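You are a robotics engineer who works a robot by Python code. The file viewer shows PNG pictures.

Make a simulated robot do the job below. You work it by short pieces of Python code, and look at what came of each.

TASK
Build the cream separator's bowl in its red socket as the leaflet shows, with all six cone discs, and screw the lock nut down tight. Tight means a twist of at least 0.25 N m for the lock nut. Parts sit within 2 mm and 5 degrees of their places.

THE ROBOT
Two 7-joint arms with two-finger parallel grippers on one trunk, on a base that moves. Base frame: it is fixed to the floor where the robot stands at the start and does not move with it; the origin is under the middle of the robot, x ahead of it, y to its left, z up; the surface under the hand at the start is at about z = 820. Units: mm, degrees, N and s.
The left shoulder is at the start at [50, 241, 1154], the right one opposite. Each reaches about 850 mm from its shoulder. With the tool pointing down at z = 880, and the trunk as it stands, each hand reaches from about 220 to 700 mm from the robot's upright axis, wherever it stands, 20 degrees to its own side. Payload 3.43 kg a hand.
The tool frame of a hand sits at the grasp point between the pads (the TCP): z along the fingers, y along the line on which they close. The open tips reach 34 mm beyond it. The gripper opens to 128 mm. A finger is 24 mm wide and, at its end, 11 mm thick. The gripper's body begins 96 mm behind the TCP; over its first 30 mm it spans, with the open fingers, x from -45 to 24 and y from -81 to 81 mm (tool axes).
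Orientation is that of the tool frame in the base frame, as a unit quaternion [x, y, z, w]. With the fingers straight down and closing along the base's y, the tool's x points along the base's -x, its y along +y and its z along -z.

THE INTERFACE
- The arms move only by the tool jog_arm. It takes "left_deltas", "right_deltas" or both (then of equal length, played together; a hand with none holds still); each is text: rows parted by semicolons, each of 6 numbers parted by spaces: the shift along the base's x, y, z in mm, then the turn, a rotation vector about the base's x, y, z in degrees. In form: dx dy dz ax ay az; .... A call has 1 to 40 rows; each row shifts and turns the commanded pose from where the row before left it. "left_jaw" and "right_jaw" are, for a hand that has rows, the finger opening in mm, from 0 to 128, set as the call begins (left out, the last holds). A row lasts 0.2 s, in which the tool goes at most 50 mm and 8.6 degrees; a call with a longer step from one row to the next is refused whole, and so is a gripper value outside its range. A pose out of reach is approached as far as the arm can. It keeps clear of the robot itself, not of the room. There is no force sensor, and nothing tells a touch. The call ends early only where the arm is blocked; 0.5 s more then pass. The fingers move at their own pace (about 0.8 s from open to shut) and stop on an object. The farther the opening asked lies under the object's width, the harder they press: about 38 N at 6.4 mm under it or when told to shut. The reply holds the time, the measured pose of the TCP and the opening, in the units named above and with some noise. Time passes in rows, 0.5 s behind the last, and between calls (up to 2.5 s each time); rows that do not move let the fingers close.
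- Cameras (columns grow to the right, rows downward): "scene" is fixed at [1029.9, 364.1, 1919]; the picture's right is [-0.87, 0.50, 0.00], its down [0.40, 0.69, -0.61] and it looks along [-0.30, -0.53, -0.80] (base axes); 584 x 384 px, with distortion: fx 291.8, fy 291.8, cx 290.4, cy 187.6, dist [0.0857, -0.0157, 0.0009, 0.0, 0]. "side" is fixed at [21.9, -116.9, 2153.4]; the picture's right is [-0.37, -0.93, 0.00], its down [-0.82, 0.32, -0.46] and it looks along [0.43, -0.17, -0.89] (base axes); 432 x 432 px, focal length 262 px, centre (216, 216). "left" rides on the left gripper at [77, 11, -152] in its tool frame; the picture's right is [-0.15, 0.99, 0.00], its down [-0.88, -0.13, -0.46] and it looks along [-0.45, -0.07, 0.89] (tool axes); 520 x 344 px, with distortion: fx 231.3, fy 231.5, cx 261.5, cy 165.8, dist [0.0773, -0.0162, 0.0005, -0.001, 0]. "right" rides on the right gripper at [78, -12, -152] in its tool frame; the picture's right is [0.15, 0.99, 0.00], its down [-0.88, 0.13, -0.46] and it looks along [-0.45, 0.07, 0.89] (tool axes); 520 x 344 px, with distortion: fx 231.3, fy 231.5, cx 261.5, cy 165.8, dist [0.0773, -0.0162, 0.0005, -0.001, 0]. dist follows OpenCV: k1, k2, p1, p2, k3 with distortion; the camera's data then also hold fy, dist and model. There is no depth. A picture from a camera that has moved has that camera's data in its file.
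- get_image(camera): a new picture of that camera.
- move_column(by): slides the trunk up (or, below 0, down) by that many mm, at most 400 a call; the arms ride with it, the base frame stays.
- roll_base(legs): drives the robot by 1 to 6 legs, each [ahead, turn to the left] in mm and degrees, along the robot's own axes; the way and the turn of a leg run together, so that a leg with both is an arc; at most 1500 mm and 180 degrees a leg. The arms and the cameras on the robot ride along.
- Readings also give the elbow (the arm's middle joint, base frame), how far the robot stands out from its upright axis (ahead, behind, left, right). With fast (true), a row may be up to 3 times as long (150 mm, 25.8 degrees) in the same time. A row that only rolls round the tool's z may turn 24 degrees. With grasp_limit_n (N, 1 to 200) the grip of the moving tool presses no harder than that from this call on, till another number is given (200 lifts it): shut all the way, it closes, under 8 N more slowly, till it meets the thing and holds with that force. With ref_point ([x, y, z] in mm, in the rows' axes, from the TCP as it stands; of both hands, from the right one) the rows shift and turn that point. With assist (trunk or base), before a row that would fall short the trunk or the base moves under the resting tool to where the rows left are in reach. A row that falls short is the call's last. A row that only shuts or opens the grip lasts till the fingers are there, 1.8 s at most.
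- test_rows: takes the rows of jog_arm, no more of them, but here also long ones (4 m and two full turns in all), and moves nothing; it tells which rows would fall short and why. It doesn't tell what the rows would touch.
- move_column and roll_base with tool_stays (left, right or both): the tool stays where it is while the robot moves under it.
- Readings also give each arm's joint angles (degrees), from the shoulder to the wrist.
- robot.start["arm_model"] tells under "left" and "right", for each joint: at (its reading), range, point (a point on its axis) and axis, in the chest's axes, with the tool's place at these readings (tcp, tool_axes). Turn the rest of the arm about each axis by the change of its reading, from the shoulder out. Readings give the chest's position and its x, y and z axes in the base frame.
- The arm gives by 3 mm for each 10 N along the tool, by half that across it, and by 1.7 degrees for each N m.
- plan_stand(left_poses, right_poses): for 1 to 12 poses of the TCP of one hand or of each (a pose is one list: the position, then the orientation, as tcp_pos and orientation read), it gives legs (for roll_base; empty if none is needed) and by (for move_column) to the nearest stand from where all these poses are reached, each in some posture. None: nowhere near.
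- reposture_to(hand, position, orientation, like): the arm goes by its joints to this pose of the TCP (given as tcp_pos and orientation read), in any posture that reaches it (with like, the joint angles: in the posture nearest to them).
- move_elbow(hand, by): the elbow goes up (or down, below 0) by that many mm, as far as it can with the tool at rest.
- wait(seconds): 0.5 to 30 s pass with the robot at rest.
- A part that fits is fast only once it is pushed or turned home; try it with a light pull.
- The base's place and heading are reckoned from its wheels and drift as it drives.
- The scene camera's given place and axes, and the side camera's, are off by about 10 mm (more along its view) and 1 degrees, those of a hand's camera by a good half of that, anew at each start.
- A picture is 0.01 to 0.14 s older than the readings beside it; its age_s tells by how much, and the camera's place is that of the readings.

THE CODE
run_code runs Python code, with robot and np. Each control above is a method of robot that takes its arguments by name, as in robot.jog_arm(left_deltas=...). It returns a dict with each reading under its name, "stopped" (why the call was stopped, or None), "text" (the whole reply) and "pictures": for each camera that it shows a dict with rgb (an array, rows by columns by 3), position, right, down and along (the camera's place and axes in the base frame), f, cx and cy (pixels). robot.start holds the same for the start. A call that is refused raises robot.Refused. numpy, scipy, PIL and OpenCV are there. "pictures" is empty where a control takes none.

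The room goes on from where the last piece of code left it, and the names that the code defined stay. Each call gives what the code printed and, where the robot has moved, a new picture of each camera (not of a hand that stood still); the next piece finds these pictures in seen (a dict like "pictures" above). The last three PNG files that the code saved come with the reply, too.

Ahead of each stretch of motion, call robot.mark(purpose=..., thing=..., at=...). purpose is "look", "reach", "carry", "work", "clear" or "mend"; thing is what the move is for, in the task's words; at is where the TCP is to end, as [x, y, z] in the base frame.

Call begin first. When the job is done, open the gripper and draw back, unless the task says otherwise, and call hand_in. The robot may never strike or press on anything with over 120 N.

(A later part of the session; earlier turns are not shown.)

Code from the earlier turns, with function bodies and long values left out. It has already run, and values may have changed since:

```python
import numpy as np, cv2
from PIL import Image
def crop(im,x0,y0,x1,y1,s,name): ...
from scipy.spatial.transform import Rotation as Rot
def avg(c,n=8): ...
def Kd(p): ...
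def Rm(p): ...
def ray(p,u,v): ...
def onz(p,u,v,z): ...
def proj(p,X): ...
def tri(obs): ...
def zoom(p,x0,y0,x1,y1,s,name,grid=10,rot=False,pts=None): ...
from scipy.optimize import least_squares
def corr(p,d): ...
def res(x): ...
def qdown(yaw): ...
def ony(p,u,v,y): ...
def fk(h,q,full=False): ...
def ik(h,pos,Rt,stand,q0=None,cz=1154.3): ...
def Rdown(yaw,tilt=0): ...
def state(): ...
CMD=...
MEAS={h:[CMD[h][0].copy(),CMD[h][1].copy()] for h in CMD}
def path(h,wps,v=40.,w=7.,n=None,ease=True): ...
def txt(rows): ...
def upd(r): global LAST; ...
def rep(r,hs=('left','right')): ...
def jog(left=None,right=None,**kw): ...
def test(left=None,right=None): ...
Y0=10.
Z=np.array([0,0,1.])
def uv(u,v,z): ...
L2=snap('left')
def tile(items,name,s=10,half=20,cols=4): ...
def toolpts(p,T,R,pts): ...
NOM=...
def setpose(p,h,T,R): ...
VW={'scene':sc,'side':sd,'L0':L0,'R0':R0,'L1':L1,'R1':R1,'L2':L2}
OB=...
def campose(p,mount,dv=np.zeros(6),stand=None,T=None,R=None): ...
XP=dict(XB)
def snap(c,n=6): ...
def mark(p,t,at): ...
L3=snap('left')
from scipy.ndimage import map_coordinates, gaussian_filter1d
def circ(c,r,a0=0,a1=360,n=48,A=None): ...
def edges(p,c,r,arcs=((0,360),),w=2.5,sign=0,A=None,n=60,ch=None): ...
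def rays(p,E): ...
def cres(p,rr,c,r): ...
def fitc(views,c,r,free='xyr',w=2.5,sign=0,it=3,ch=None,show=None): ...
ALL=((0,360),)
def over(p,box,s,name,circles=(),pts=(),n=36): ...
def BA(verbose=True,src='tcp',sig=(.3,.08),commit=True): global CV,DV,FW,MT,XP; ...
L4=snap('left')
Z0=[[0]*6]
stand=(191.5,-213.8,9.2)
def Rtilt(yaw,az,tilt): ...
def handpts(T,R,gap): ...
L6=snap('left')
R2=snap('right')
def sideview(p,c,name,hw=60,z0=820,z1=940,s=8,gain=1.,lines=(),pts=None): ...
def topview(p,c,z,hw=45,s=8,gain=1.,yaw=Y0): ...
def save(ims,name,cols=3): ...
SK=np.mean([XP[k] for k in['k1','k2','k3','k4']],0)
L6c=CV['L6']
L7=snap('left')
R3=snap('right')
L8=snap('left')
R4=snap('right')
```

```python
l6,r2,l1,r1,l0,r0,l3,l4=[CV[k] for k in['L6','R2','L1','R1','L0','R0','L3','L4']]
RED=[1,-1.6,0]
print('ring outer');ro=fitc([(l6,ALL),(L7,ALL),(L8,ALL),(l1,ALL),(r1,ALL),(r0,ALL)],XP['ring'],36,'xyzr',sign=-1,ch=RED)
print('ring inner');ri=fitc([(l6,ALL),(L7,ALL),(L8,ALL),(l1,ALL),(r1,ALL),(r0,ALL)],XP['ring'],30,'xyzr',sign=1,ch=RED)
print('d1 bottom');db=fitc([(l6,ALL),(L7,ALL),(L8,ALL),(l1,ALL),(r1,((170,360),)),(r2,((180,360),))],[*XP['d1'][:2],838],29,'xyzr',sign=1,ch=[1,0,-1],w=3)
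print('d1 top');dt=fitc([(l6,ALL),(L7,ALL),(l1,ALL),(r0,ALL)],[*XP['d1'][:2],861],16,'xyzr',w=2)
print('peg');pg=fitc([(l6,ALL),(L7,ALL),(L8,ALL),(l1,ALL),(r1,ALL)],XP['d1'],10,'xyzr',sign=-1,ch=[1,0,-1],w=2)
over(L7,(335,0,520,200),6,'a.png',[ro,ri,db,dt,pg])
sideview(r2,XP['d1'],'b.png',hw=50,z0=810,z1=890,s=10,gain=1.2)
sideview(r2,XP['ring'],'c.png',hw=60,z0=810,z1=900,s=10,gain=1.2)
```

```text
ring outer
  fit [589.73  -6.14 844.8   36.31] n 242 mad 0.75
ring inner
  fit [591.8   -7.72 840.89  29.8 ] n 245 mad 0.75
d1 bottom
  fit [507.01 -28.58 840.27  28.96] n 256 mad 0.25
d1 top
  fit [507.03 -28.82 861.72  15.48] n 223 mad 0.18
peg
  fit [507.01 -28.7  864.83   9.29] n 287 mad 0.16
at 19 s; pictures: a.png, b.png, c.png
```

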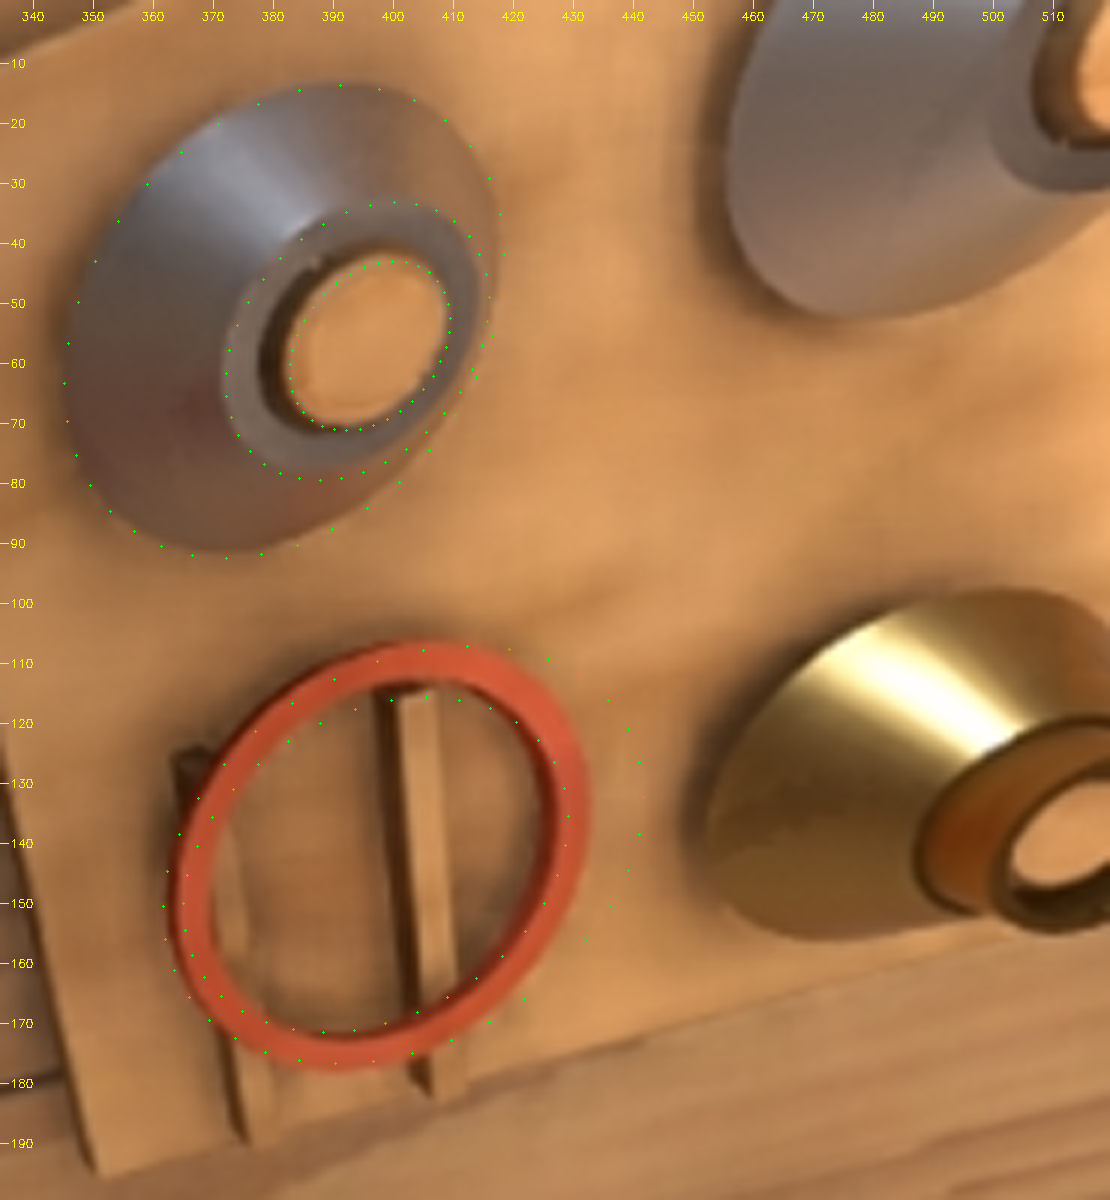

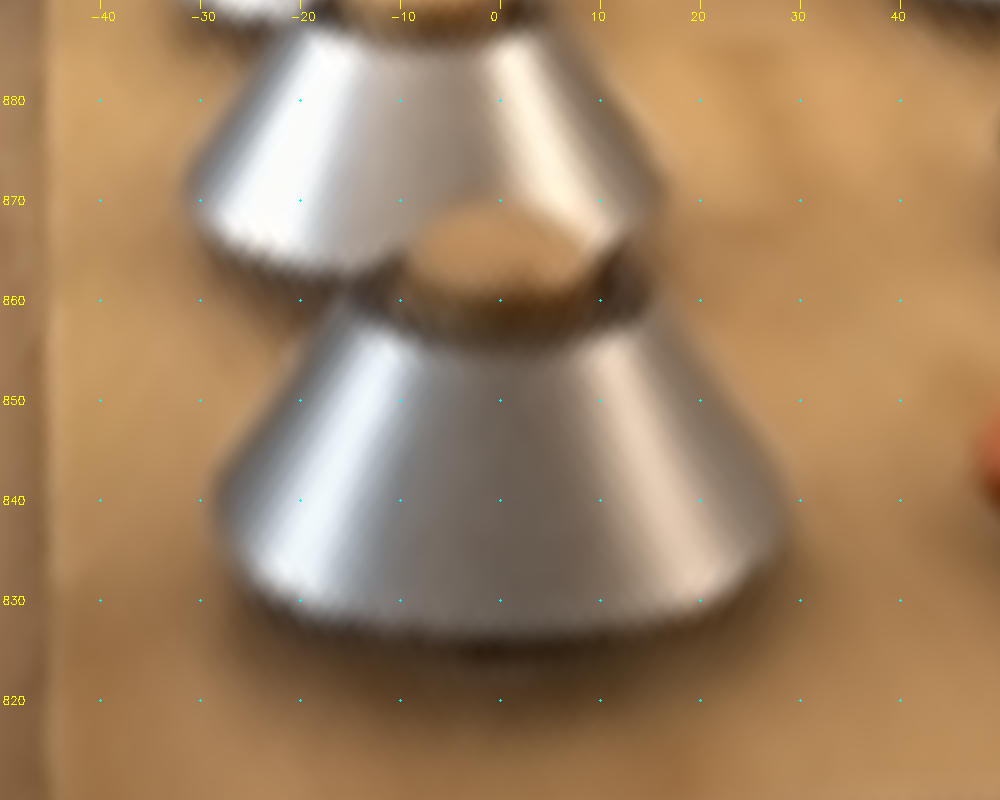

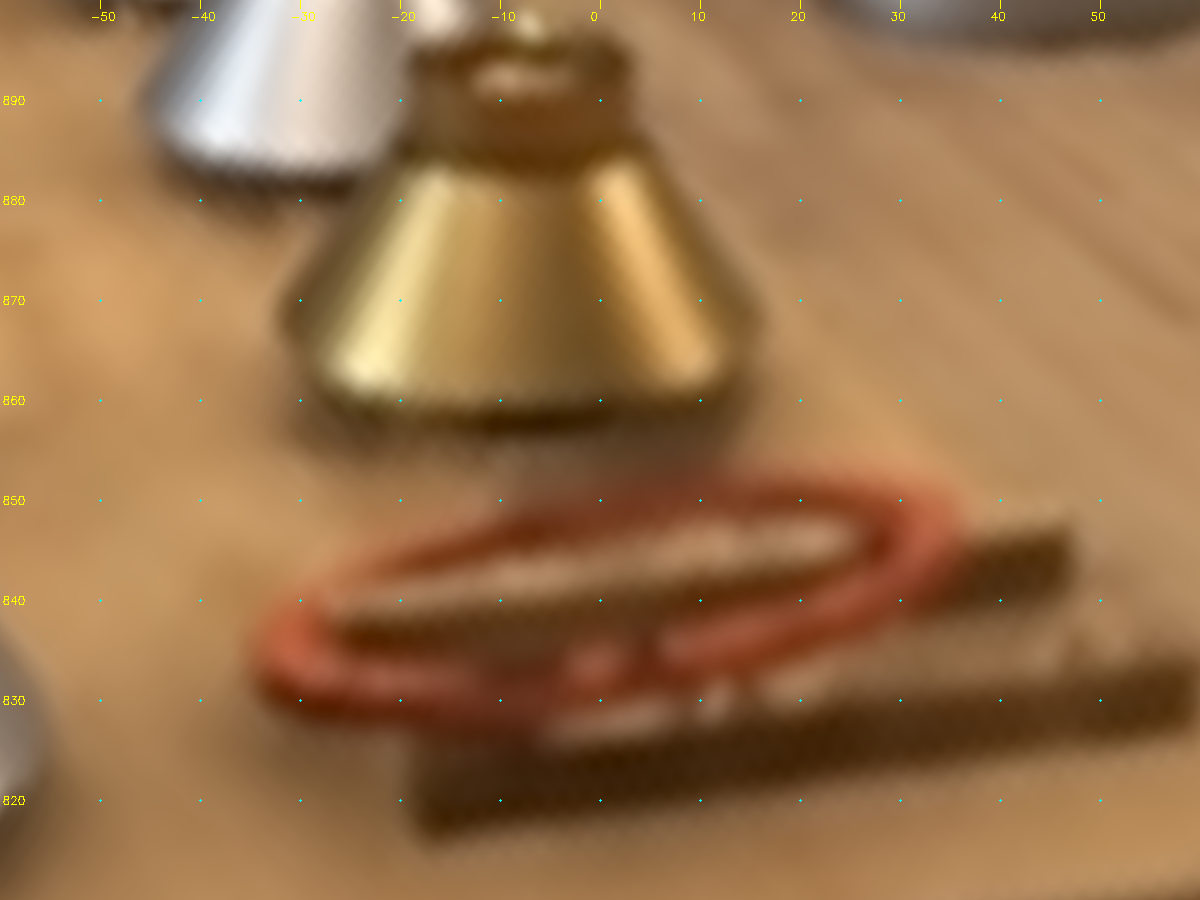

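```python
def redness(p):
    im=p['f32']+1; return np.clip((im[...,0]/im[...,1]-1.65)/.5,0,1)*(im[...,0]>45)
def ringfit(views,x0,it=5,w=5):
    x=np.array(x0,float)
    def frame(x): return Rot.from_rotvec(np.radians([x[3],x[4],0])).as_matrix()
    for k in range(it):
        obs=[]
        for p in views:
            m=redness(p);A=frame(x);P_=proj(p,circ(x[:3],x[5],n=48,A=A));t=np.roll(P_,-1,0)-np.roll(P_,1,0);N=np.c_[t[:,1],-t[:,0]];N/=np.linalg.norm(N,axis=1)[:,None]
            sc_=231/np.linalg.norm(x[:3]-p['position']);s=np.arange(-1,1.001,.02)*(w+2)*sc_*1.2
            for i in range(48):
                xy=P_[i]+np.outer(s,N[i]);v=map_coordinates(m,[xy[:,1],xy[:,0]],order=1)
                if v.max()>.5 and v[0]<.2 and v[-1]<.2: obs.append((p,i,P_[i]+N[i]*(s*v).sum()/v.sum(),N[i],v.sum()*(s[1]-s[0])/sc_))
        def f(x):
            C=circ(x[:3],x[5],n=48,A=frame(x));pp={id(p):proj(p,C) for p in views}
            return np.array([(pp[id(p)][i]-q)@n for p,i,q,n,_ in obs])
        s_=least_squares(f,x,loss='soft_l1',f_scale=.3);x=s_.x
    print('ring',x,len(obs),np.median(np.abs(s_.fun)).round(2),'width',np.median([o[4] for o in obs]).round(1))
    return x,frame(x)
xr,Ar=ringfit([l6,L7,L8,l1,r1,r0,r2],[590,-7,840.5,-7,-10,32.5])
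nr=Ar[:,2];print('normal',nr,np.degrees(np.arccos(nr[2])),'dip azimuth',np.degrees(np.arctan2(nr[1],nr[0])))
C=circ(xr[:3],xr[5],n=48,A=Ar);print(C[:,2].min(),C[:,2].max())
zoom(L7,335,85,520,205,6,'a.png',pts=proj(L7,C))
zoom(r2,335,100,410,160,12,'b.png',pts=proj(r2,C))
save([topview(p,xr[:2],837,hw=65,s=5) for p in (L7,l1)],'c.png',2)
```

```text
ring [591.24  -6.44 840.55 -10.07  -8.83  32.82] 286 0.18 width 7.2
normal [-0.15  0.17  0.97] 13.393759418863988 dip azimuth 131.26476994147666
832.9666765743275 848.1395652384347
at 19 s; pictures: a.png, b.png, c.png
```

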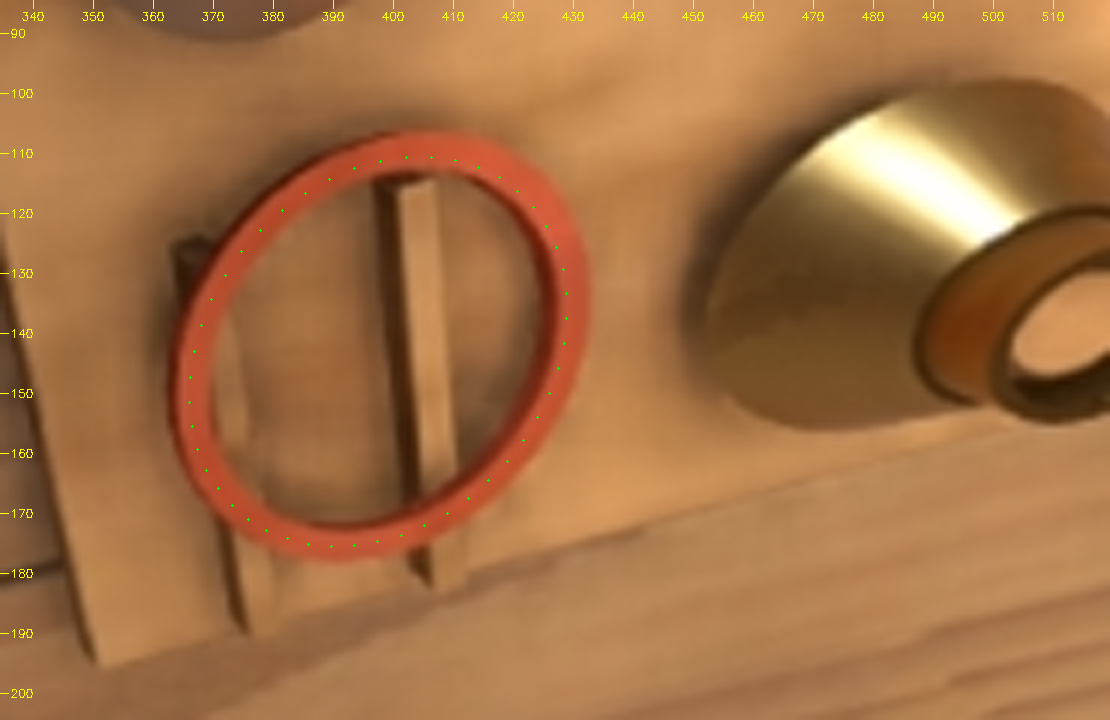

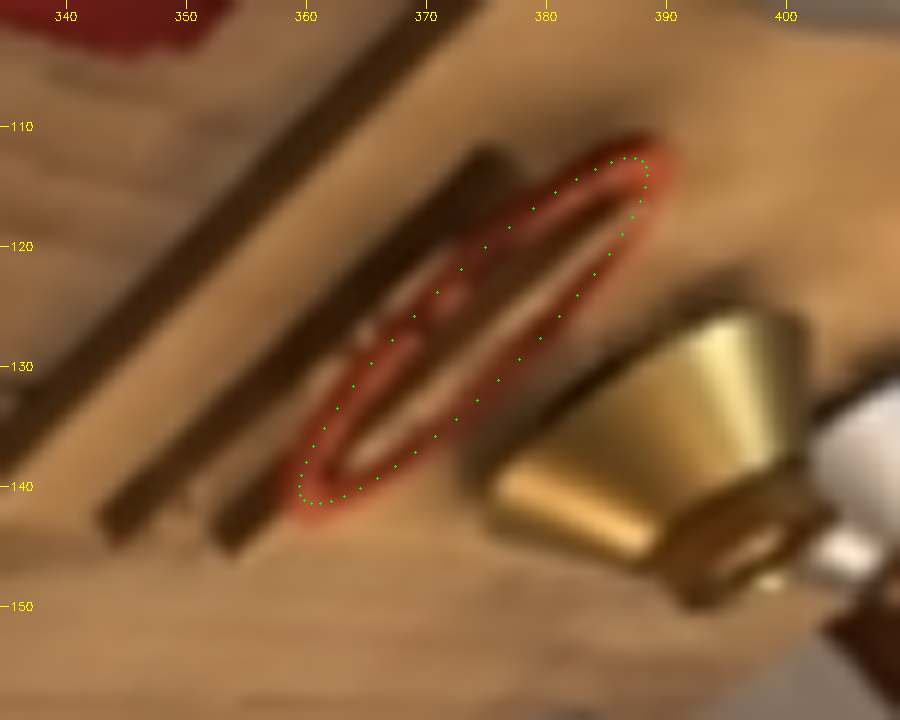

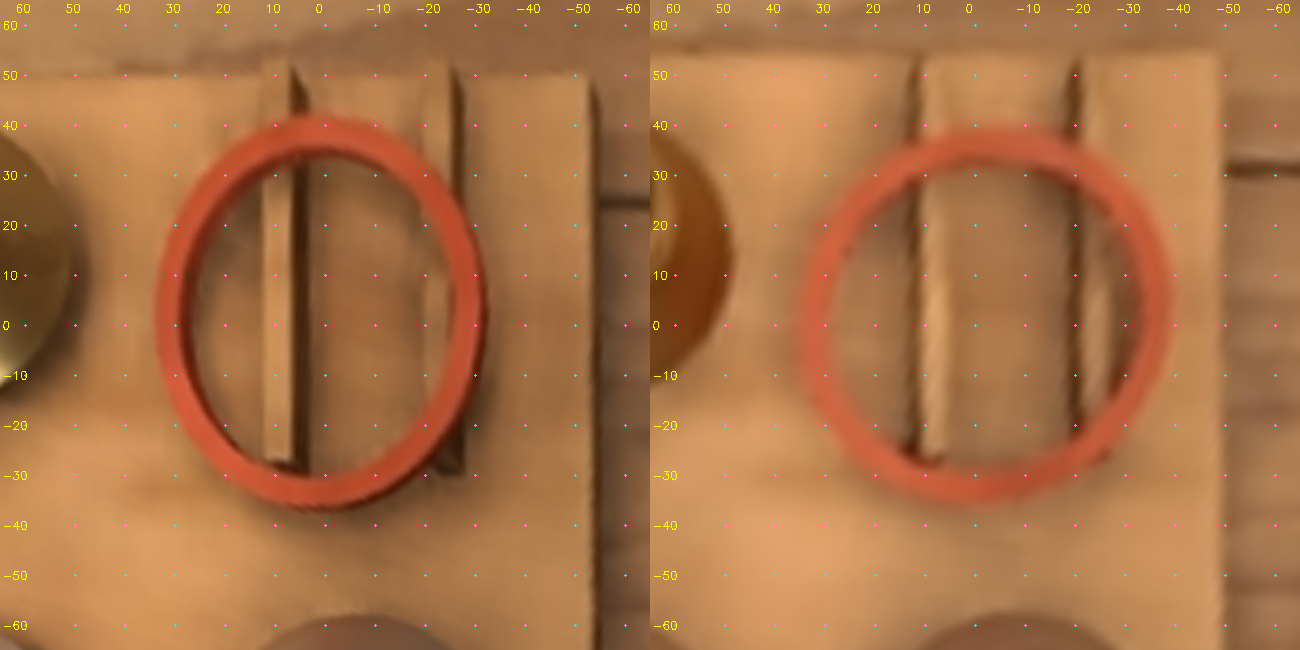

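```python
def Ralign(n,yaw):
    ax=np.cross(Z,n);return Rot.from_rotvec(ax/np.linalg.norm(ax)*np.arccos(n[2])).as_matrix()@Rdown(yaw)
RR=Ralign(nr,-38);TR_=xr[:3]+30.5*nr;print(TR_,ik('left',TR_,RR,stand))
mark('clear','bowl base',[561,-151,968])
r=jog(left=Z0,left_jaw=84)
mark('reach','rubber ring',TR_)
r=jog(left=path('left',[([561,-149,968],Rdown(-6)),([575,-50,965],Ralign(nr,-30)),(TR_+16*nr,RR)],v=36))
L9=snap('left');R5=snap('right')
sideview(R5,SK,'a.png',hw=55,z0=800,z1=935,s=8,gain=1.3)
xr2,Ar2=ringfit([L9],xr)
T,R=MEAS['left'];print('ring in tool',R.T@(xr[:3]-T),R.T@(xr2[:3]-T),R.T@Ar2[:,2])
zoom(L9,150,50,370,230,5,'b.png',pts=proj(L9,C))
```

```text
[586.58  -1.13 870.22] (array([ 89.,  49., -99., 117.,  82., -68.,  22.]), np.float64(0.0))
t 19.7 stopped None chest [190.7, -214.8, 1153.2]
  left [ 562.4 -151.8  900. ] err [ 1.1 -0.8 -1.5] [ 0.    0.34 -0.15] gap 83.8 q [96.1, 14.6, -99.4, 104.5, 94.1, -80.9, 78.8]
t 22.2 stopped None chest [190.3, -214.6, 1149.4]
  left [584.4  -0.4 886.8] err [ 0.26 -2.05  1.01] [ 0.07  0.24 -0.09] gap 83.8 q [91.4, 49.9, -98.2, 118.1, 85.0, -70.3, 21.5]
left given in tool [  80.71   10.07 -152.1 ] [0.15 0.05 0.37]
right given in tool [  78.51  -12.34 -152.23] [-0.02  0.01  0.14]
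numpy/_core/fromnumeric.py:3860: RuntimeWarning: Mean of empty slice.
  return _methods._mean(a, axis=axis, dtype=dtype,
numpy/_core/_methods.py:144: RuntimeWarning: invalid value encountered in scalar divide
  ret = ret.dtype.type(ret / rcount)
ring [ 753.11 -207.95  493.13  -10.84   -7.55  101.21] 0 nan width nan
ring in tool [ 1.46  1.58 47.09] [-165.9   -40.34  444.26] [-0.01  0.02 -1.  ]
at 22 s; pictures: scene, left, side, a.png, b.png
```

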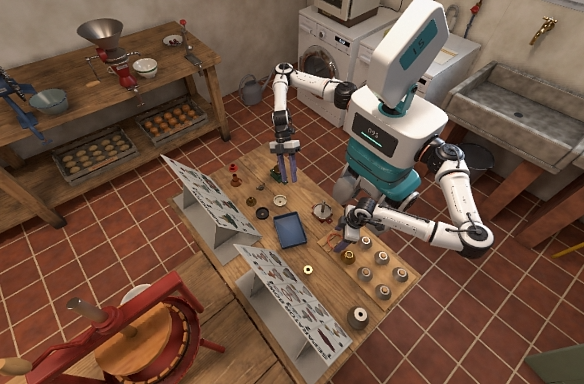

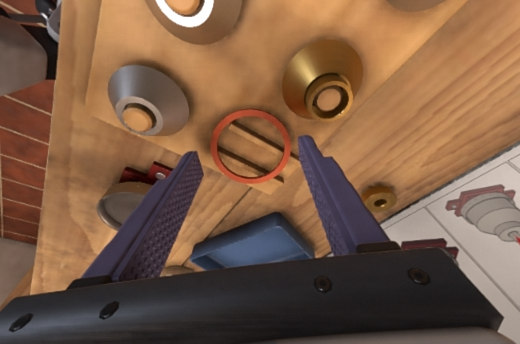

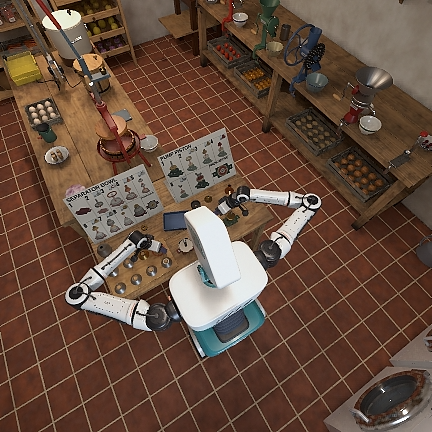

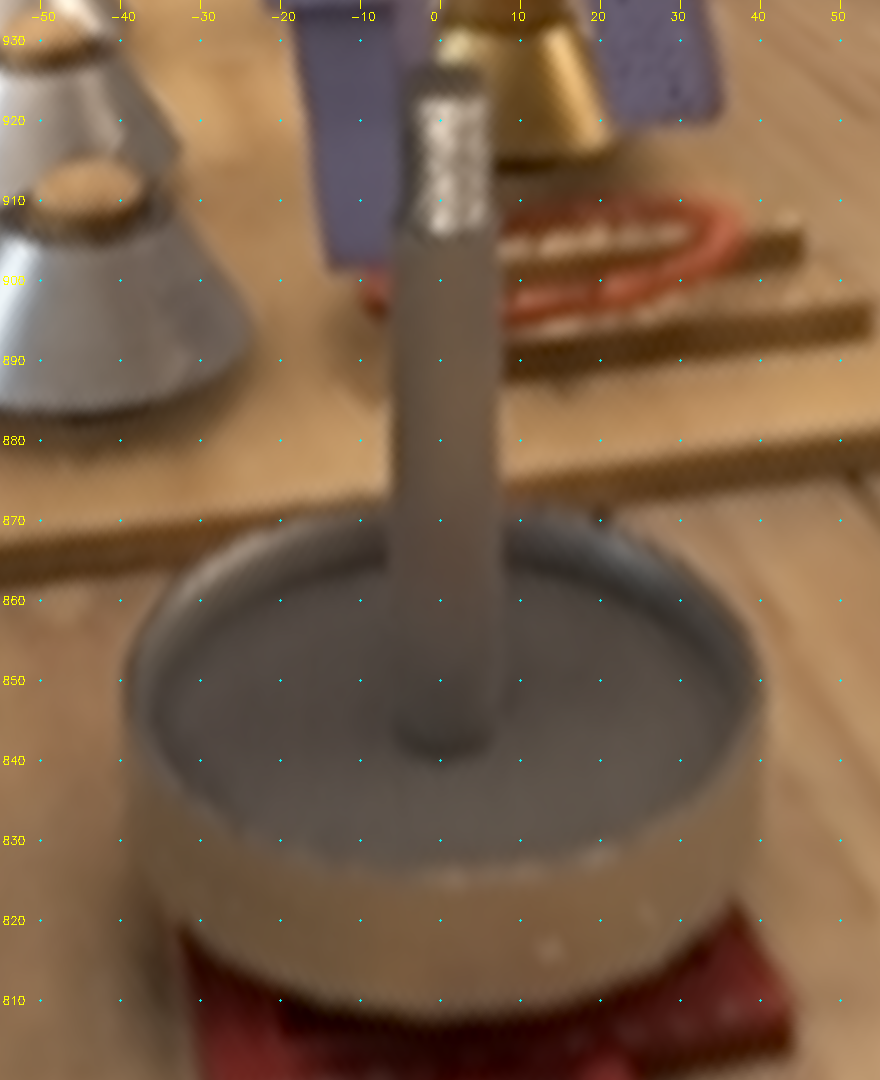

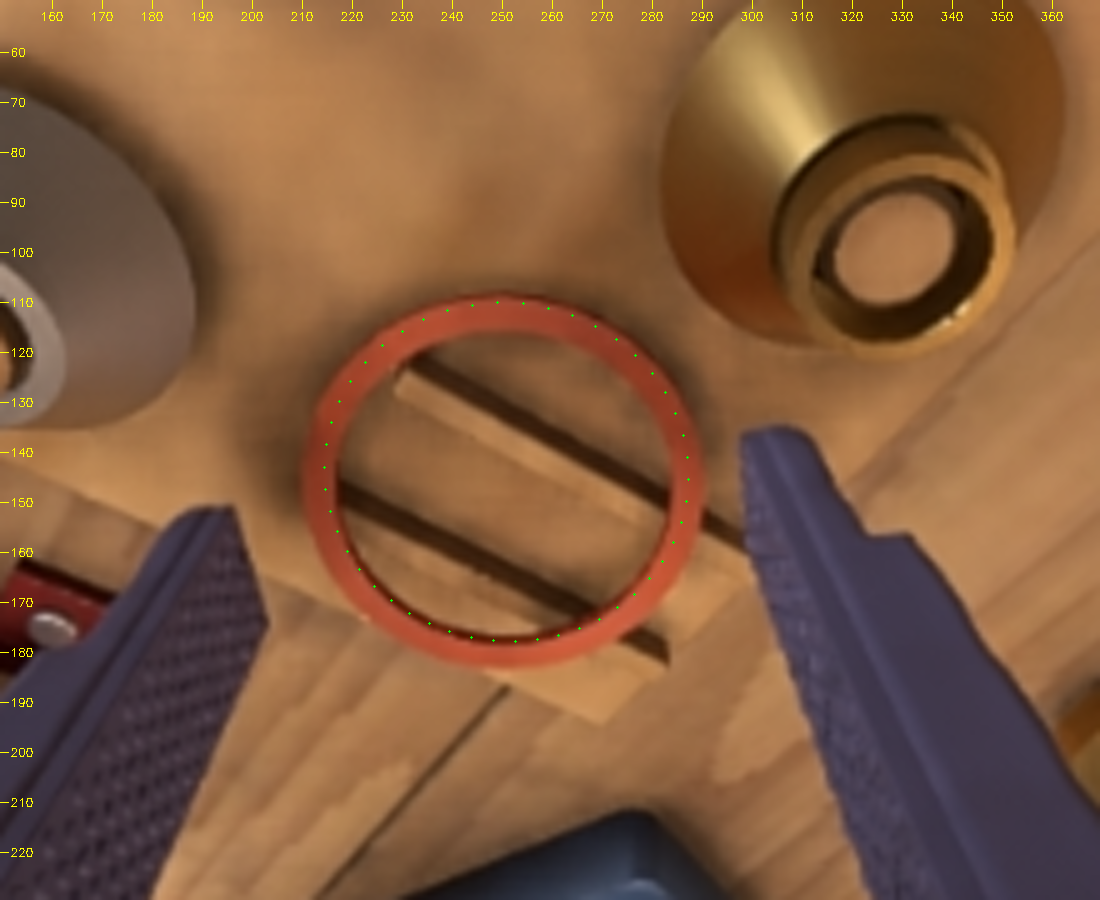

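```python
def givencam(p):
    h=p['cam'];R=p['given'][1]@NOM[h][1].T;T=p['given'][0]-R@({'left':[79.4,11.4,-152.3],'right':[77.9,-11.9,-151.1]}[h])
    return T,R
def fit3(p,c,A,items,free=(0,1,2),it=3,w=3):
    # items: (radius, dz, arcs, sign, ch); pose = centre shift (in A's axes) and tilt
    x=np.zeros(5);c=np.array(c,float);free=list(free)
    def pose(x): return c+A@x[:3],A@Rot.from_rotvec(np.radians([x[3],x[4],0])).as_matrix()
    for k in range(it):
        c1,A1=pose(x)
        Es=[edges(p,c1+dz*A1[:,2],r,arcs,w if k==0 else min(w,1.6),sg,A=A1,ch=ch) for r,dz,arcs,sg,ch in items]
        def f(y):
            z=x.copy();z[free]=y;c1,A1=pose(z);out=[]
            for (r,dz,*_),E in zip(items,Es):
                if not len(E): continue
                rr=rays(p,E)@A1;o=A1.T@(p['position']-c1);X=o+rr*((dz-o[2])/rr[:,2])[:,None];out.append(np.hypot(X[:,0],X[:,1])-r)
            return np.concatenate(out)
        s=least_squares(f,x[free],loss='cauchy',f_scale=.25);x[free]=s.x
    c1,A1=pose(x);print('  fit3',c1,'d',x,'n',[len(E) for E in Es],'mad',np.median(np.abs(s.fun)).round(2))
    return c1,A1
T,R=MEAS['left']
c9,A9=fit3(L9,xr[:3],Ar,[(35.6,0,ALL,-1,RED),(29.8,0,ALL,1,RED)],free=(0,1),w=4)
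print('ring in tool',R.T@(c9-T))
c9b,_=fit3(L9,c9,Ar,[(35.6,0,ALL,-1,RED),(29.8,0,ALL,1,RED)],free=(0,1,2,3,4),w=2)
print('ring in tool',R.T@(c9b-T))
for k,p in dict(L3=L3,L4=L4,L6=L6,L7=L7,L8=L8,L9=L9).items():
    Tg,Rg=givencam(p);print(k,'read-cmd',p['T']-p['cmd'][0],'given-cmd',Tg-p['cmd'][0],np.degrees(Rot.from_matrix(Rg@p['cmd'][1].T).as_rotvec()))
PEG=lambda p,k:fit3(p,[*XP[k][:2],864.6],np.eye(3),[(9.3,0,ALL,-1,[1,0,-1])],free=(0,1))[0]-[*XP[k][:2],864.6]
for k,p in dict(L7=L7,L8=L8,L9=L9).items(): print(k,'true-read from peg d1',-PEG(p,'d1'),'given-read',givencam(p)[0]-p['T'])
```

```text
fit3 [592.05  -7.99 840.96] d [ 0.84 -1.58  0.    0.    0.  ] n [51, 60] mad 0.53
ring in tool [-0.18  0.85 47.08]
  fit3 [590.86  -6.37 843.3 ] d [-0.79  1.16  2.74 -0.05  0.57] n [58, 57] mad 0.26
ring in tool [ 1.18  1.28 44.35]
L3 read-cmd [-1.4 -0.6 -0.8] given-cmd [-1.51 -0.15 -1.08] [-0.3   0.41 -0.15]
L4 read-cmd [ 1.6 -0.2  1.4] given-cmd [ 1.38 -0.41  1.72] [-0.22  0.41 -0.21]
L6 read-cmd [-0.51  0.49 -1.3 ] given-cmd [-1.62 -0.36 -1.38] [-0.16  0.41 -0.2 ]
L7 read-cmd [-1.   0.5 -2.9] given-cmd [-0.77 -0.03 -2.07] [-0.22  0.31 -0.18]
L8 read-cmd [-0.5 -0.1 -0.2] given-cmd [ 0.56 -1.02 -0.39] [-0.07  0.51 -0.26]
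L9 read-cmd [ 0.26 -2.05  1.01] given-cmd [-2.26 -2.95  0.54] [ 0.04  0.31 -0.48]
  fit3 [506.21 -29.28 864.6 ] d [-0.59 -0.61  0.    0.    0.  ] n [59] mad 0.07
L7 true-read from peg d1 [ 0.59  0.61 -0.  ] given-read [ 0.23 -0.53  0.83]
  fit3 [506.92 -28.68 864.6 ] d [ 0.12 -0.    0.    0.    0.  ] n [60] mad 0.09
L8 true-read from peg d1 [-0.12  0.   -0.  ] given-read [ 1.06 -0.92 -0.19]
  fit3 [507.59 -30.6  864.6 ] d [ 0.79 -1.93  0.    0.    0.  ] n [60] mad 0.08
L9 true-read from peg d1 [-0.79  1.93 -0.  ] given-read [-2.53 -0.9  -0.47]
at 22 s; pictures: none, as the robot has not moved
```

```python
for k,p in dict(L7=L7,L8=L8,L9=L9).items(): VW[k]=p;OB[k]={};CV[k]=p
L2['cmd']=(uv(680,-45,1035),Rdown(10,40))
def autopt(v,k,r,sg,ch,arcs=ALL,z=None,w=2.5):
    p=CV[v];c=XP[k].copy()
    if z is not None:c[2]=z
    q=proj(p,circ(c,r))
    if q.min()<4 or q[:,0].max()>515: return
    import io,contextlib
    with contextlib.redirect_stdout(io.StringIO()): x=fitc([(p,arcs)],c,r,'xyr',w=w,sign=sg,ch=ch)
    e=proj(p,x[:3])[0]
    old=OB[v].get(k); print(v,k,e,'r',x[3].round(2),'was',old)
    if abs(x[3]-r)<.8: OB[v][k]=tuple(e)
for v,ks in dict(L0=['d3','d4','d5','d6'],R0=['d1','d3','d4','d6'],L1=['d1','d2','d3','d4','d5','d6'],R1=['d1','d2','d5'],L6=['d1','d2','d3','d5'],L7=['d1'],L8=['d1'],L9=['d1']).items():
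    for k in ks: autopt(v,k,9.3,-1,[1,0,-1])
for v in['L2','L3','L4']: autopt(v,'st',4.95,0,None,w=2); autopt(v,'hood',6.8,1,None)
tile([(L7,350,194),(L7,314,21),(L7,292,119),(L7,160,240),(L8,356,200),(L8,317,19),(L8,294,122),(L8,154,247),(L9,270,194),(L9,160,175),(L9,380,202),(L9,329,99)],'a.png',s=8)
```

```text
L0 d3 [220.58 156.49] r 8.29 was (220.7, 155.5)
L0 d4 [264.38 142.7 ] r 8.58 was (264.2, 142.3)
L0 d5 [240.08 198.69] r 7.86 was (240, 198.5)
L0 d6 [280.13 187.15] r 8.22 was (280, 186.5)
R0 d1 [292.86 147.43] r 8.76 was (292.8, 147.0)
R0 d3 [388.96 145.03] r 8.9 was (389.1, 144.9)
R0 d4 [439.92 143.58] r 8.96 was (439.9, 143.5)
R0 d6 [422.48 191.12] r 8.53 was (422.3, 191.0)
L1 d1 [198.51  80.67] r 9.23 was (198.6, 80.4)
L1 d2 [251.9   71.23] r 9.14 was (252.3, 71.0)
L1 d3 [307.17  61.07] r 9.22 was (307, 60.6)
L1 d4 [365.54  49.51] r 9.37 was (365.4, 49.2)
L1 d5 [310.96 124.73] r 9.14 was (310.8, 124.6)
L1 d6 [362.09 116.13] r 9.2 was (362.2, 116.0)
R1 d1 [425.11  62.62] r 9.29 was (425, 62.4)
R1 d2 [481.92  69.31] r 9.27 was (481.6, 68.7)
R1 d5 [495.8  138.99] r 8.99 was (495.6, 138.2)
L6 d1 [338.7   70.48] r 9.28 was (338.6, 70.0)
L6 d2 [401.57  58.83] r 9.43 was (401.4, 58.4)
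L6 d3 [469.43  46.08] r 9.37 was (469.3, 46.0)
L6 d5 [451.26 118.9 ] r 9.08 was (451.2, 118.8)
L7 d1 [395.17  56.56] r 9.4 was None
L8 d1 [404.6  56.1] r 9.43 was None
L9 d1 [137.17 119.51] r 9.42 was None
L2 st [314.24  73.25] r 5.97 was (313.6, 73.2)
L2 hood [411.11  34.25] r 6.9 was (411, 33.8)
L3 st [250.56 146.18] r 4.91 was (250.4, 146.4)
L3 hood [355.25 124.84] r 7.08 was (355.3, 124.6)
L4 st [245.57 191.06] r 5.11 was (245.7, 190.9)
L4 hood [395.9  153.63] r 7.27 was (396, 153.6)
at 22 s; pictures: a.png
```

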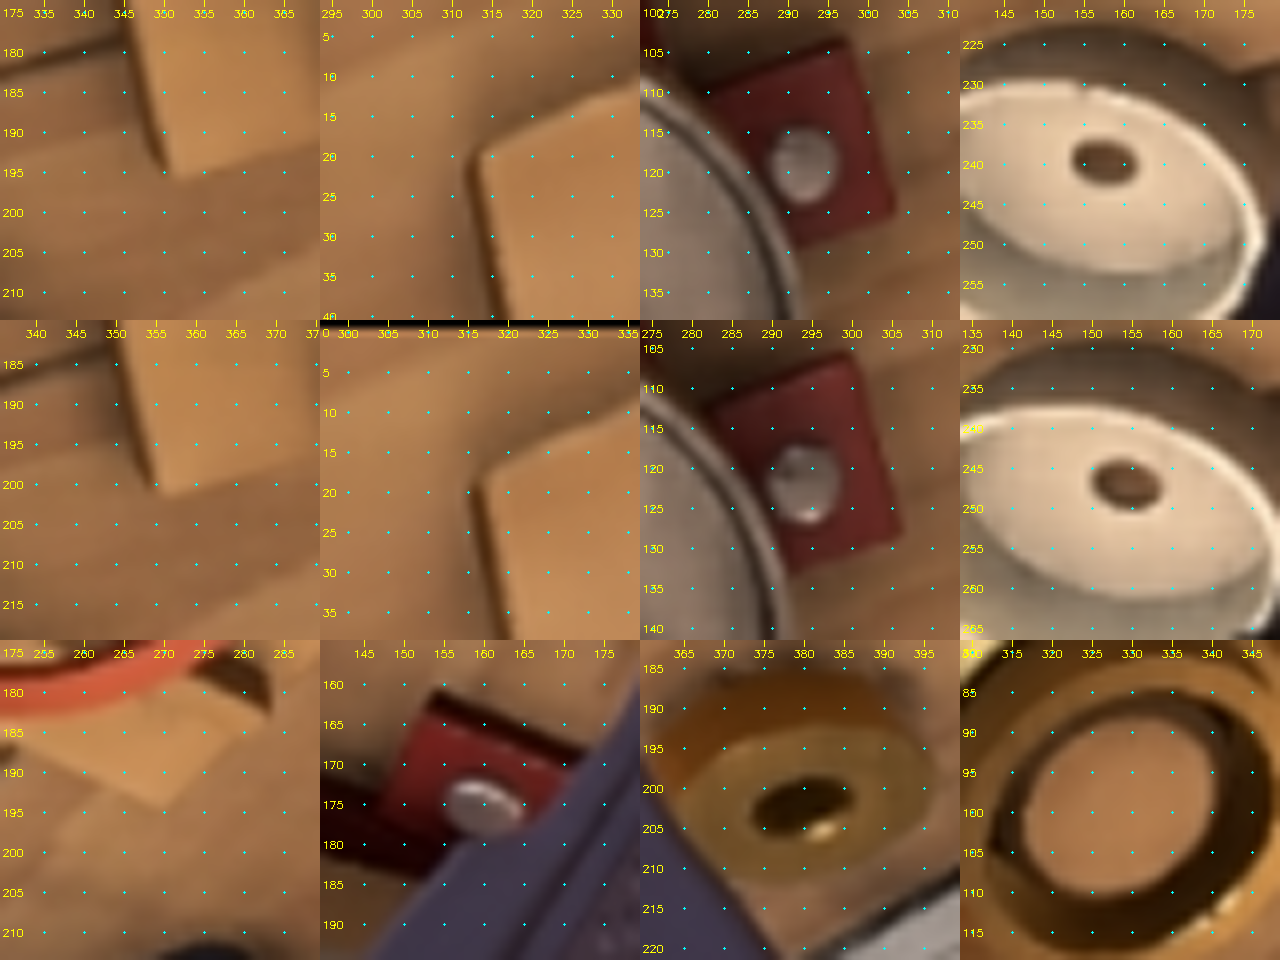

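```python
OB['L7'].update(b1=(350.8,195.8),b3=(313.6,19.6),s2=(292,119.1),white=(157.6,239.8))
OB['L8'].update(b1=(355.6,201.6),b3=(316.5,18.3),s2=(294,121.9),white=(154.2,247.0))
OB['L9'].update(b1=(269.6,194.6),s2=(160.3,175.8),nut=(379.7,202.9),top=(328.3,99.4))
OB['L2']['st']=(313.6,73.2)
for v,p in VW.items():
    if p['cam'] in NOM: p.setdefault('read',(p['T'].copy(),p['R'].copy()))
RB={'left':Rot.from_rotvec(np.radians([-.12,.38,-.1])).as_matrix(),'right':np.eye(3)}
def blend(p,w):
    h=p['cam'];T1,R1_=p['read'];T2,R2_=givencam(p)
    src=[(T1,R1_,w[0]),(T2,R2_,w[1])]
    if 'cmd' in p: src.append((p['cmd'][0]+TB[h],RB[h]@p['cmd'][1],w[2]))
    ws=np.array([s[2] for s in src])+1e-6;ws/=ws.sum()
    return sum(s[0]*k for s,k in zip(src,ws)),Rot.from_matrix([s[1] for s in src]).mean(ws).as_matrix()
TB={'left':np.array([-.4,-.4,-.3]),'right':np.zeros(3)}
VERT=[('sb','st')]
import time
for w in[(1,0,0),(0,0,1),(1,1,2)]:
    for v,p in VW.items():
        if p['cam'] in NOM: p['T'],p['R']=blend(p,w)
    t=time.time();BA(w==(1,1,2),sig=(.6,.1));print(w,time.time()-t)
    for v in['L3','L4','L6','L7','L8','L9']: print('   ',v,'true-cmd',VW[v]['T']+DV[v][:3]-VW[v]['cmd'][0])
```

```text
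tcp cost 110.1 mount {'left': array([ 4.14, 10.62,  4.37, -0.27, -0.41,  0.2 ]), 'right': array([ 2.31, -0.55,  2.9 , -0.1 , -0.41, -0.51])} sd [0.73 0.42 1.07 0.09 0.11 0.09 0.79 0.44 1.16 0.09 0.12 0.1 ] stand [4.1  0.19 0.15] fw [-0.67 -2.9   0.3 ]
{'FL': [386.1, 263.2, 821.1], 'd1': [506.7, -28.9, 865.1], 's1': [567.0, -196.9, 829.2], 's2': [551.1, -106.3, 829.2], 'sb': [702.5, 151.7, 839.2], 'st': [702.8, 151.7, 918.0]}
(1, 0, 0) 17.050649881362915
    L3 true-cmd [-0.85 -0.7  -0.68]
    L4 true-cmd [ 1.2  -0.58  0.4 ]
    L6 true-cmd [-0.54  0.4  -1.26]
    L7 true-cmd [-0.36  0.56 -2.19]
    L8 true-cmd [-0.3  -0.06 -0.25]
    L9 true-cmd [-0.34 -1.89 -0.01]
tcp cost 118.0 mount {'left': array([ 3.2 , 10.14,  5.31, -0.3 , -0.29, -0.01]), 'right': array([ 1.63, -0.69,  3.65, -0.1 , -0.35, -0.65])} sd [0.79 0.46 1.11 0.09 0.11 0.1  0.82 0.47 1.22 0.1  0.12 0.1 ] stand [ 3.84 -0.03  0.13] fw [-0.68 -3.05 -0.11]
{'FL': [385.7, 262.5, 820.3], 'd1': [507.0, -29.1, 864.0], 's1': [567.6, -197.1, 828.3], 's2': [551.5, -106.6, 828.3], 'sb': [702.3, 152.0, 837.8], 'st': [702.6, 151.9, 916.7]}
(0, 0, 1) 23.8479745388031
    L3 true-cmd [-1.39 -0.59 -0.74]
    L4 true-cmd [ 0.31 -0.36 -0.12]
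    L6 true-cmd [-0.51  0.26 -0.86]
    L7 true-cmd [-0.2   0.04 -1.05]
    L8 true-cmd [-0.29 -0.16  0.11]
    L9 true-cmd [-0.64 -1.04 -0.29]
tcp cost 108.2 mount {'left': array([ 4.05, 10.28,  5.37, -0.32, -0.37,  0.04]), 'right': array([ 2.25, -0.67,  3.78, -0.09, -0.38, -0.61])} sd [0.68 0.42 0.96 0.09 0.11 0.09 0.74 0.44 1.1  0.1  0.12 0.1 ] stand [3.78 0.13 0.12] fw [-0.62 -1.82  0.32]
scene [ 0.6  -4.72 -2.07 -0.5   0.64  0.04] {}
side [-0.11 -7.23 -2.94 -0.17 -0.14 -0.68] {'TR': (-0.7, -1.0), 'BR': (0.4, 0.8), 'FL': (-0.2, -0.8)}
L0 [ 0.2   0.13 -0.01  0.03  0.04  0.03] {}
R0 [-0.2  -0.13  0.31 -0.   -0.    0.  ] {'st': (0.3, 1.4)}
L1 [ 0.08  0.54  0.13 -0.04 -0.02  0.04] {}
R1 [ 0.04 -0.24 -0.36 -0.04 -0.05  0.02] {'st': (0.9, 0.9)}
L2 [-0.04 -0.12  0.11 -0.05 -0.02 -0.01] {'sb': (-0.7, 0.8)}
L3 [-0.23 -0.24 -0.06 -0.04  0.01  0.22] {'b1': (-1.1, 0.1)}
L4 [ 0.12 -0.14 -0.3   0.03 -0.01 -0.1 ] {'sb': (0.2, 0.9)}
L6 [ 0.02  0.34 -0.23  0.07 -0.02  0.04] {'BL': (1.4, -0.1)}
R2 [-0.23 -0.19  0.7   0.04  0.06  0.02] {}
L7 [ 0.35  0.21 -0.14 -0.01 -0.02  0.01] {}
L8 [-0.06  0.18  0.26 -0.03  0.03 -0.03] {'b3': (0.8, -0.4)}
L9 [-0.05 -0.19 -0.24  0.04 -0.05 -0.05] {}
[[-0.3 -0.5 -0.2 -0.1 -0.   0.1  0.3  0.5]
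 [ 0.2  0.3  0.1 -0.1  0.1 -0.  -0.5 -0.2]]
{'BL': [747.5, 307.9, 826.2], 'BR': [820.8, -102.1, 826.3], 'FL': [385.5, 262.7, 820.2], 'FR': [552.2, -678.8, 820.2], 'TL': [896.7, 334.5, 1078.4], 'TR': [970.4, -76.1, 1087.2], 'b1': [655.6, -47.0, 829.0], 'b2': [594.9, 289.5, 828.9], 'b3': [471.0, -80.3, 828.9], 'b4': [410.3, 256.5, 828.9], 'black': [785.3, -283.0, 823.5], 'd1': [506.5, -29.1, 864.0], 'd2': [491.1, 54.5, 864.0], 'd3': [476.2, 137.7, 864.0], 'd4': [461.1, 221.0, 864.1], 'd5': [574.4, 155.5, 864.1], 'd6': [558.9, 238.5, 864.0], 'dist': [812.6, -506.2, 874.1], 'hood': [690.4, 261.4, 881.2], 'k1': [531.9, -189.8, 826.9], 'k2': [520.3, -124.3, 826.9], 'k3': [585.5, -112.6, 826.9], 'k4': [597.4, -178.9, 827.0], 'nut': [749.3, 33.2, 835.0], 'red': [789.7, -591.7, 844.6], 'ring': [589.6, -7.3, 841.1], 's1': [567.0, -197.1, 828.2], 's2': [551.0, -106.6, 828.3], 'sb': [702.1, 151.8, 838.0], 'st': [702.4, 151.8, 916.9], 'top': [589.3, 72.0, 865.9], 'white': [687.0, -300.8, 824.5]}
(1, 1, 2) 15.376495599746704
    L3 true-cmd [-1.16 -0.63 -0.69]
    L4 true-cmd [ 0.67 -0.49  0.33]
    L6 true-cmd [-0.71  0.17 -1.05]
    L7 true-cmd [-0.29  0.13 -1.54]
    L8 true-cmd [-0.25 -0.3  -0.04]
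    L9 true-cmd [-0.75 -1.64 -0.  ]
at 22 s; pictures: none, as the robot has not moved
```

```python
WB=(1,1,2)
def snap(c,n=5,quiet=True):
    ims=[]
    for i in range(n):
        p=robot.get_image(camera=c)['pictures'][c]; ims.append(p['rgb'].astype(np.float32))
    q=dict(p); q['f32']=np.mean(ims,0); q['rgb']=np.clip(q['f32']+.5,0,255).astype(np.uint8); q['cam']=c
    if c in MEAS:
        q['read']=(MEAS[c][0].copy(),MEAS[c][1].copy()); q['given']=(p['position'].copy(),Rm(p)); q['gap']=LAST[c+'_finger_gap']; q['cmd']=(CMD[c][0].copy(),CMD[c][1].copy())
        q['T'],q['R']=blend(q,WB); q=campose(q,MT[c])
        print(' ',c,'blend',q['T'],'given-cmd',givencam(q)[0]-CMD[c][0])
    return q
def toolpose(p):
    R=Rm(p)@NOM[p['cam']][1].T@Rot.from_rotvec(np.radians(MT[p['cam']][3:])).as_matrix().T
    return p['position']-R@(NOM[p['cam']][0]+MT[p['cam']][:3]),R
def redness(p):
    im=p['f32']+1; return np.clip((im[...,0]/im[...,1]-1.8)/.4,0,1)*(im[...,0]>45)
xr,Ar=ringfit([CV[k] for k in['L6','L7','L8','L9','L1','R1','R0','R2']],xr)
T,R=toolpose(CV['L9']);print('ring in tool',R.T@(xr[:3]-T),R.T@Ar[:,2])
zoom(L9,190,90,320,200,8,'b.png',pts=proj(CV['L9'],circ(xr[:3],xr[5],A=Ar)))
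```

```text
ring [590.64  -6.86 840.24 -10.5   -8.89  32.9 ] 346 0.16 width 6.0
ring in tool [ 0.5   1.24 46.6 ] [ 0.01  0.   -1.  ]
at 22 s; pictures: b.png
```

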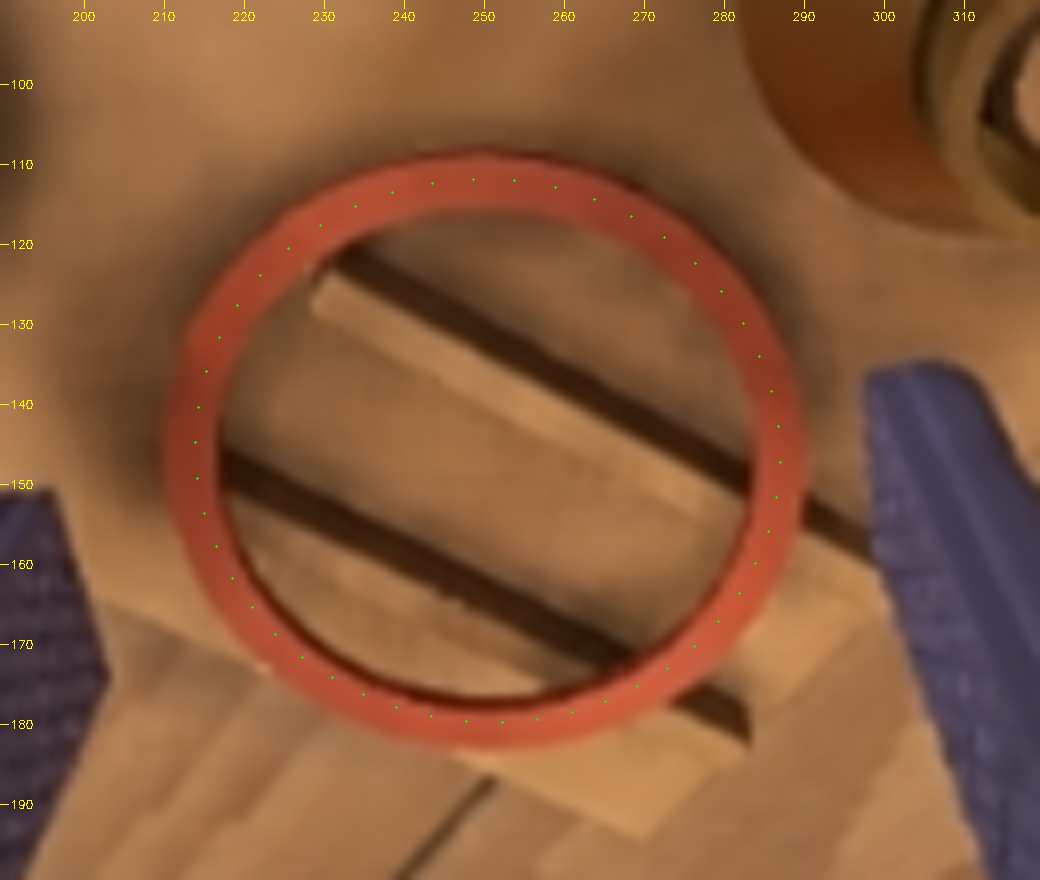

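```python
d=R@np.array([.5,1.0,16.0])
r=jog(left=[[*(d*.6),0,0,0],[*(d*.4),0,0,0]])
r=jog(left=Z0,left_jaw=0,grasp_limit_n=12)
L10=snap('left');R6=snap('right')
T,R=toolpose(L10)
zoom(L10,170,90,330,220,7,'a.png',pts=proj(L10,circ(T+R@[0,0,30.5],xr[5],A=R)))
sideview(R6,xr[:2],'b.png',hw=60,z0=810,z1=900,s=10,gain=1.2)
```

```text
t 23.1 stopped None chest [190.2, -214.5, 1149.4]
  left [587.4  -1.2 870.2] err [ 0.67 -1.14  0.15] [ 0.09  0.24 -0.2 ] gap 83.8 q [89.4, 49.0, -99.0, 116.8, 82.9, -68.8, 21.5]
t 24.5 stopped None chest [190.0, -214.7, 1149.4]
  left [585.6  -2.6 870.2] err [-1.13 -2.54  0.15] [0.06 0.25 0.02] gap 71.3 q [89.4, 48.9, -99.0, 117.2, 82.9, -68.8, 22.2]
  left blend [585.49  -2.07 870.21] given-cmd [-3.02 -4.69  1.08]
  right blend [ 626.1  -331.21  950.2 ] given-cmd [-1.7  -2.6   1.45]
at 24 s; pictures: scene, left, side, a.png, b.png
```

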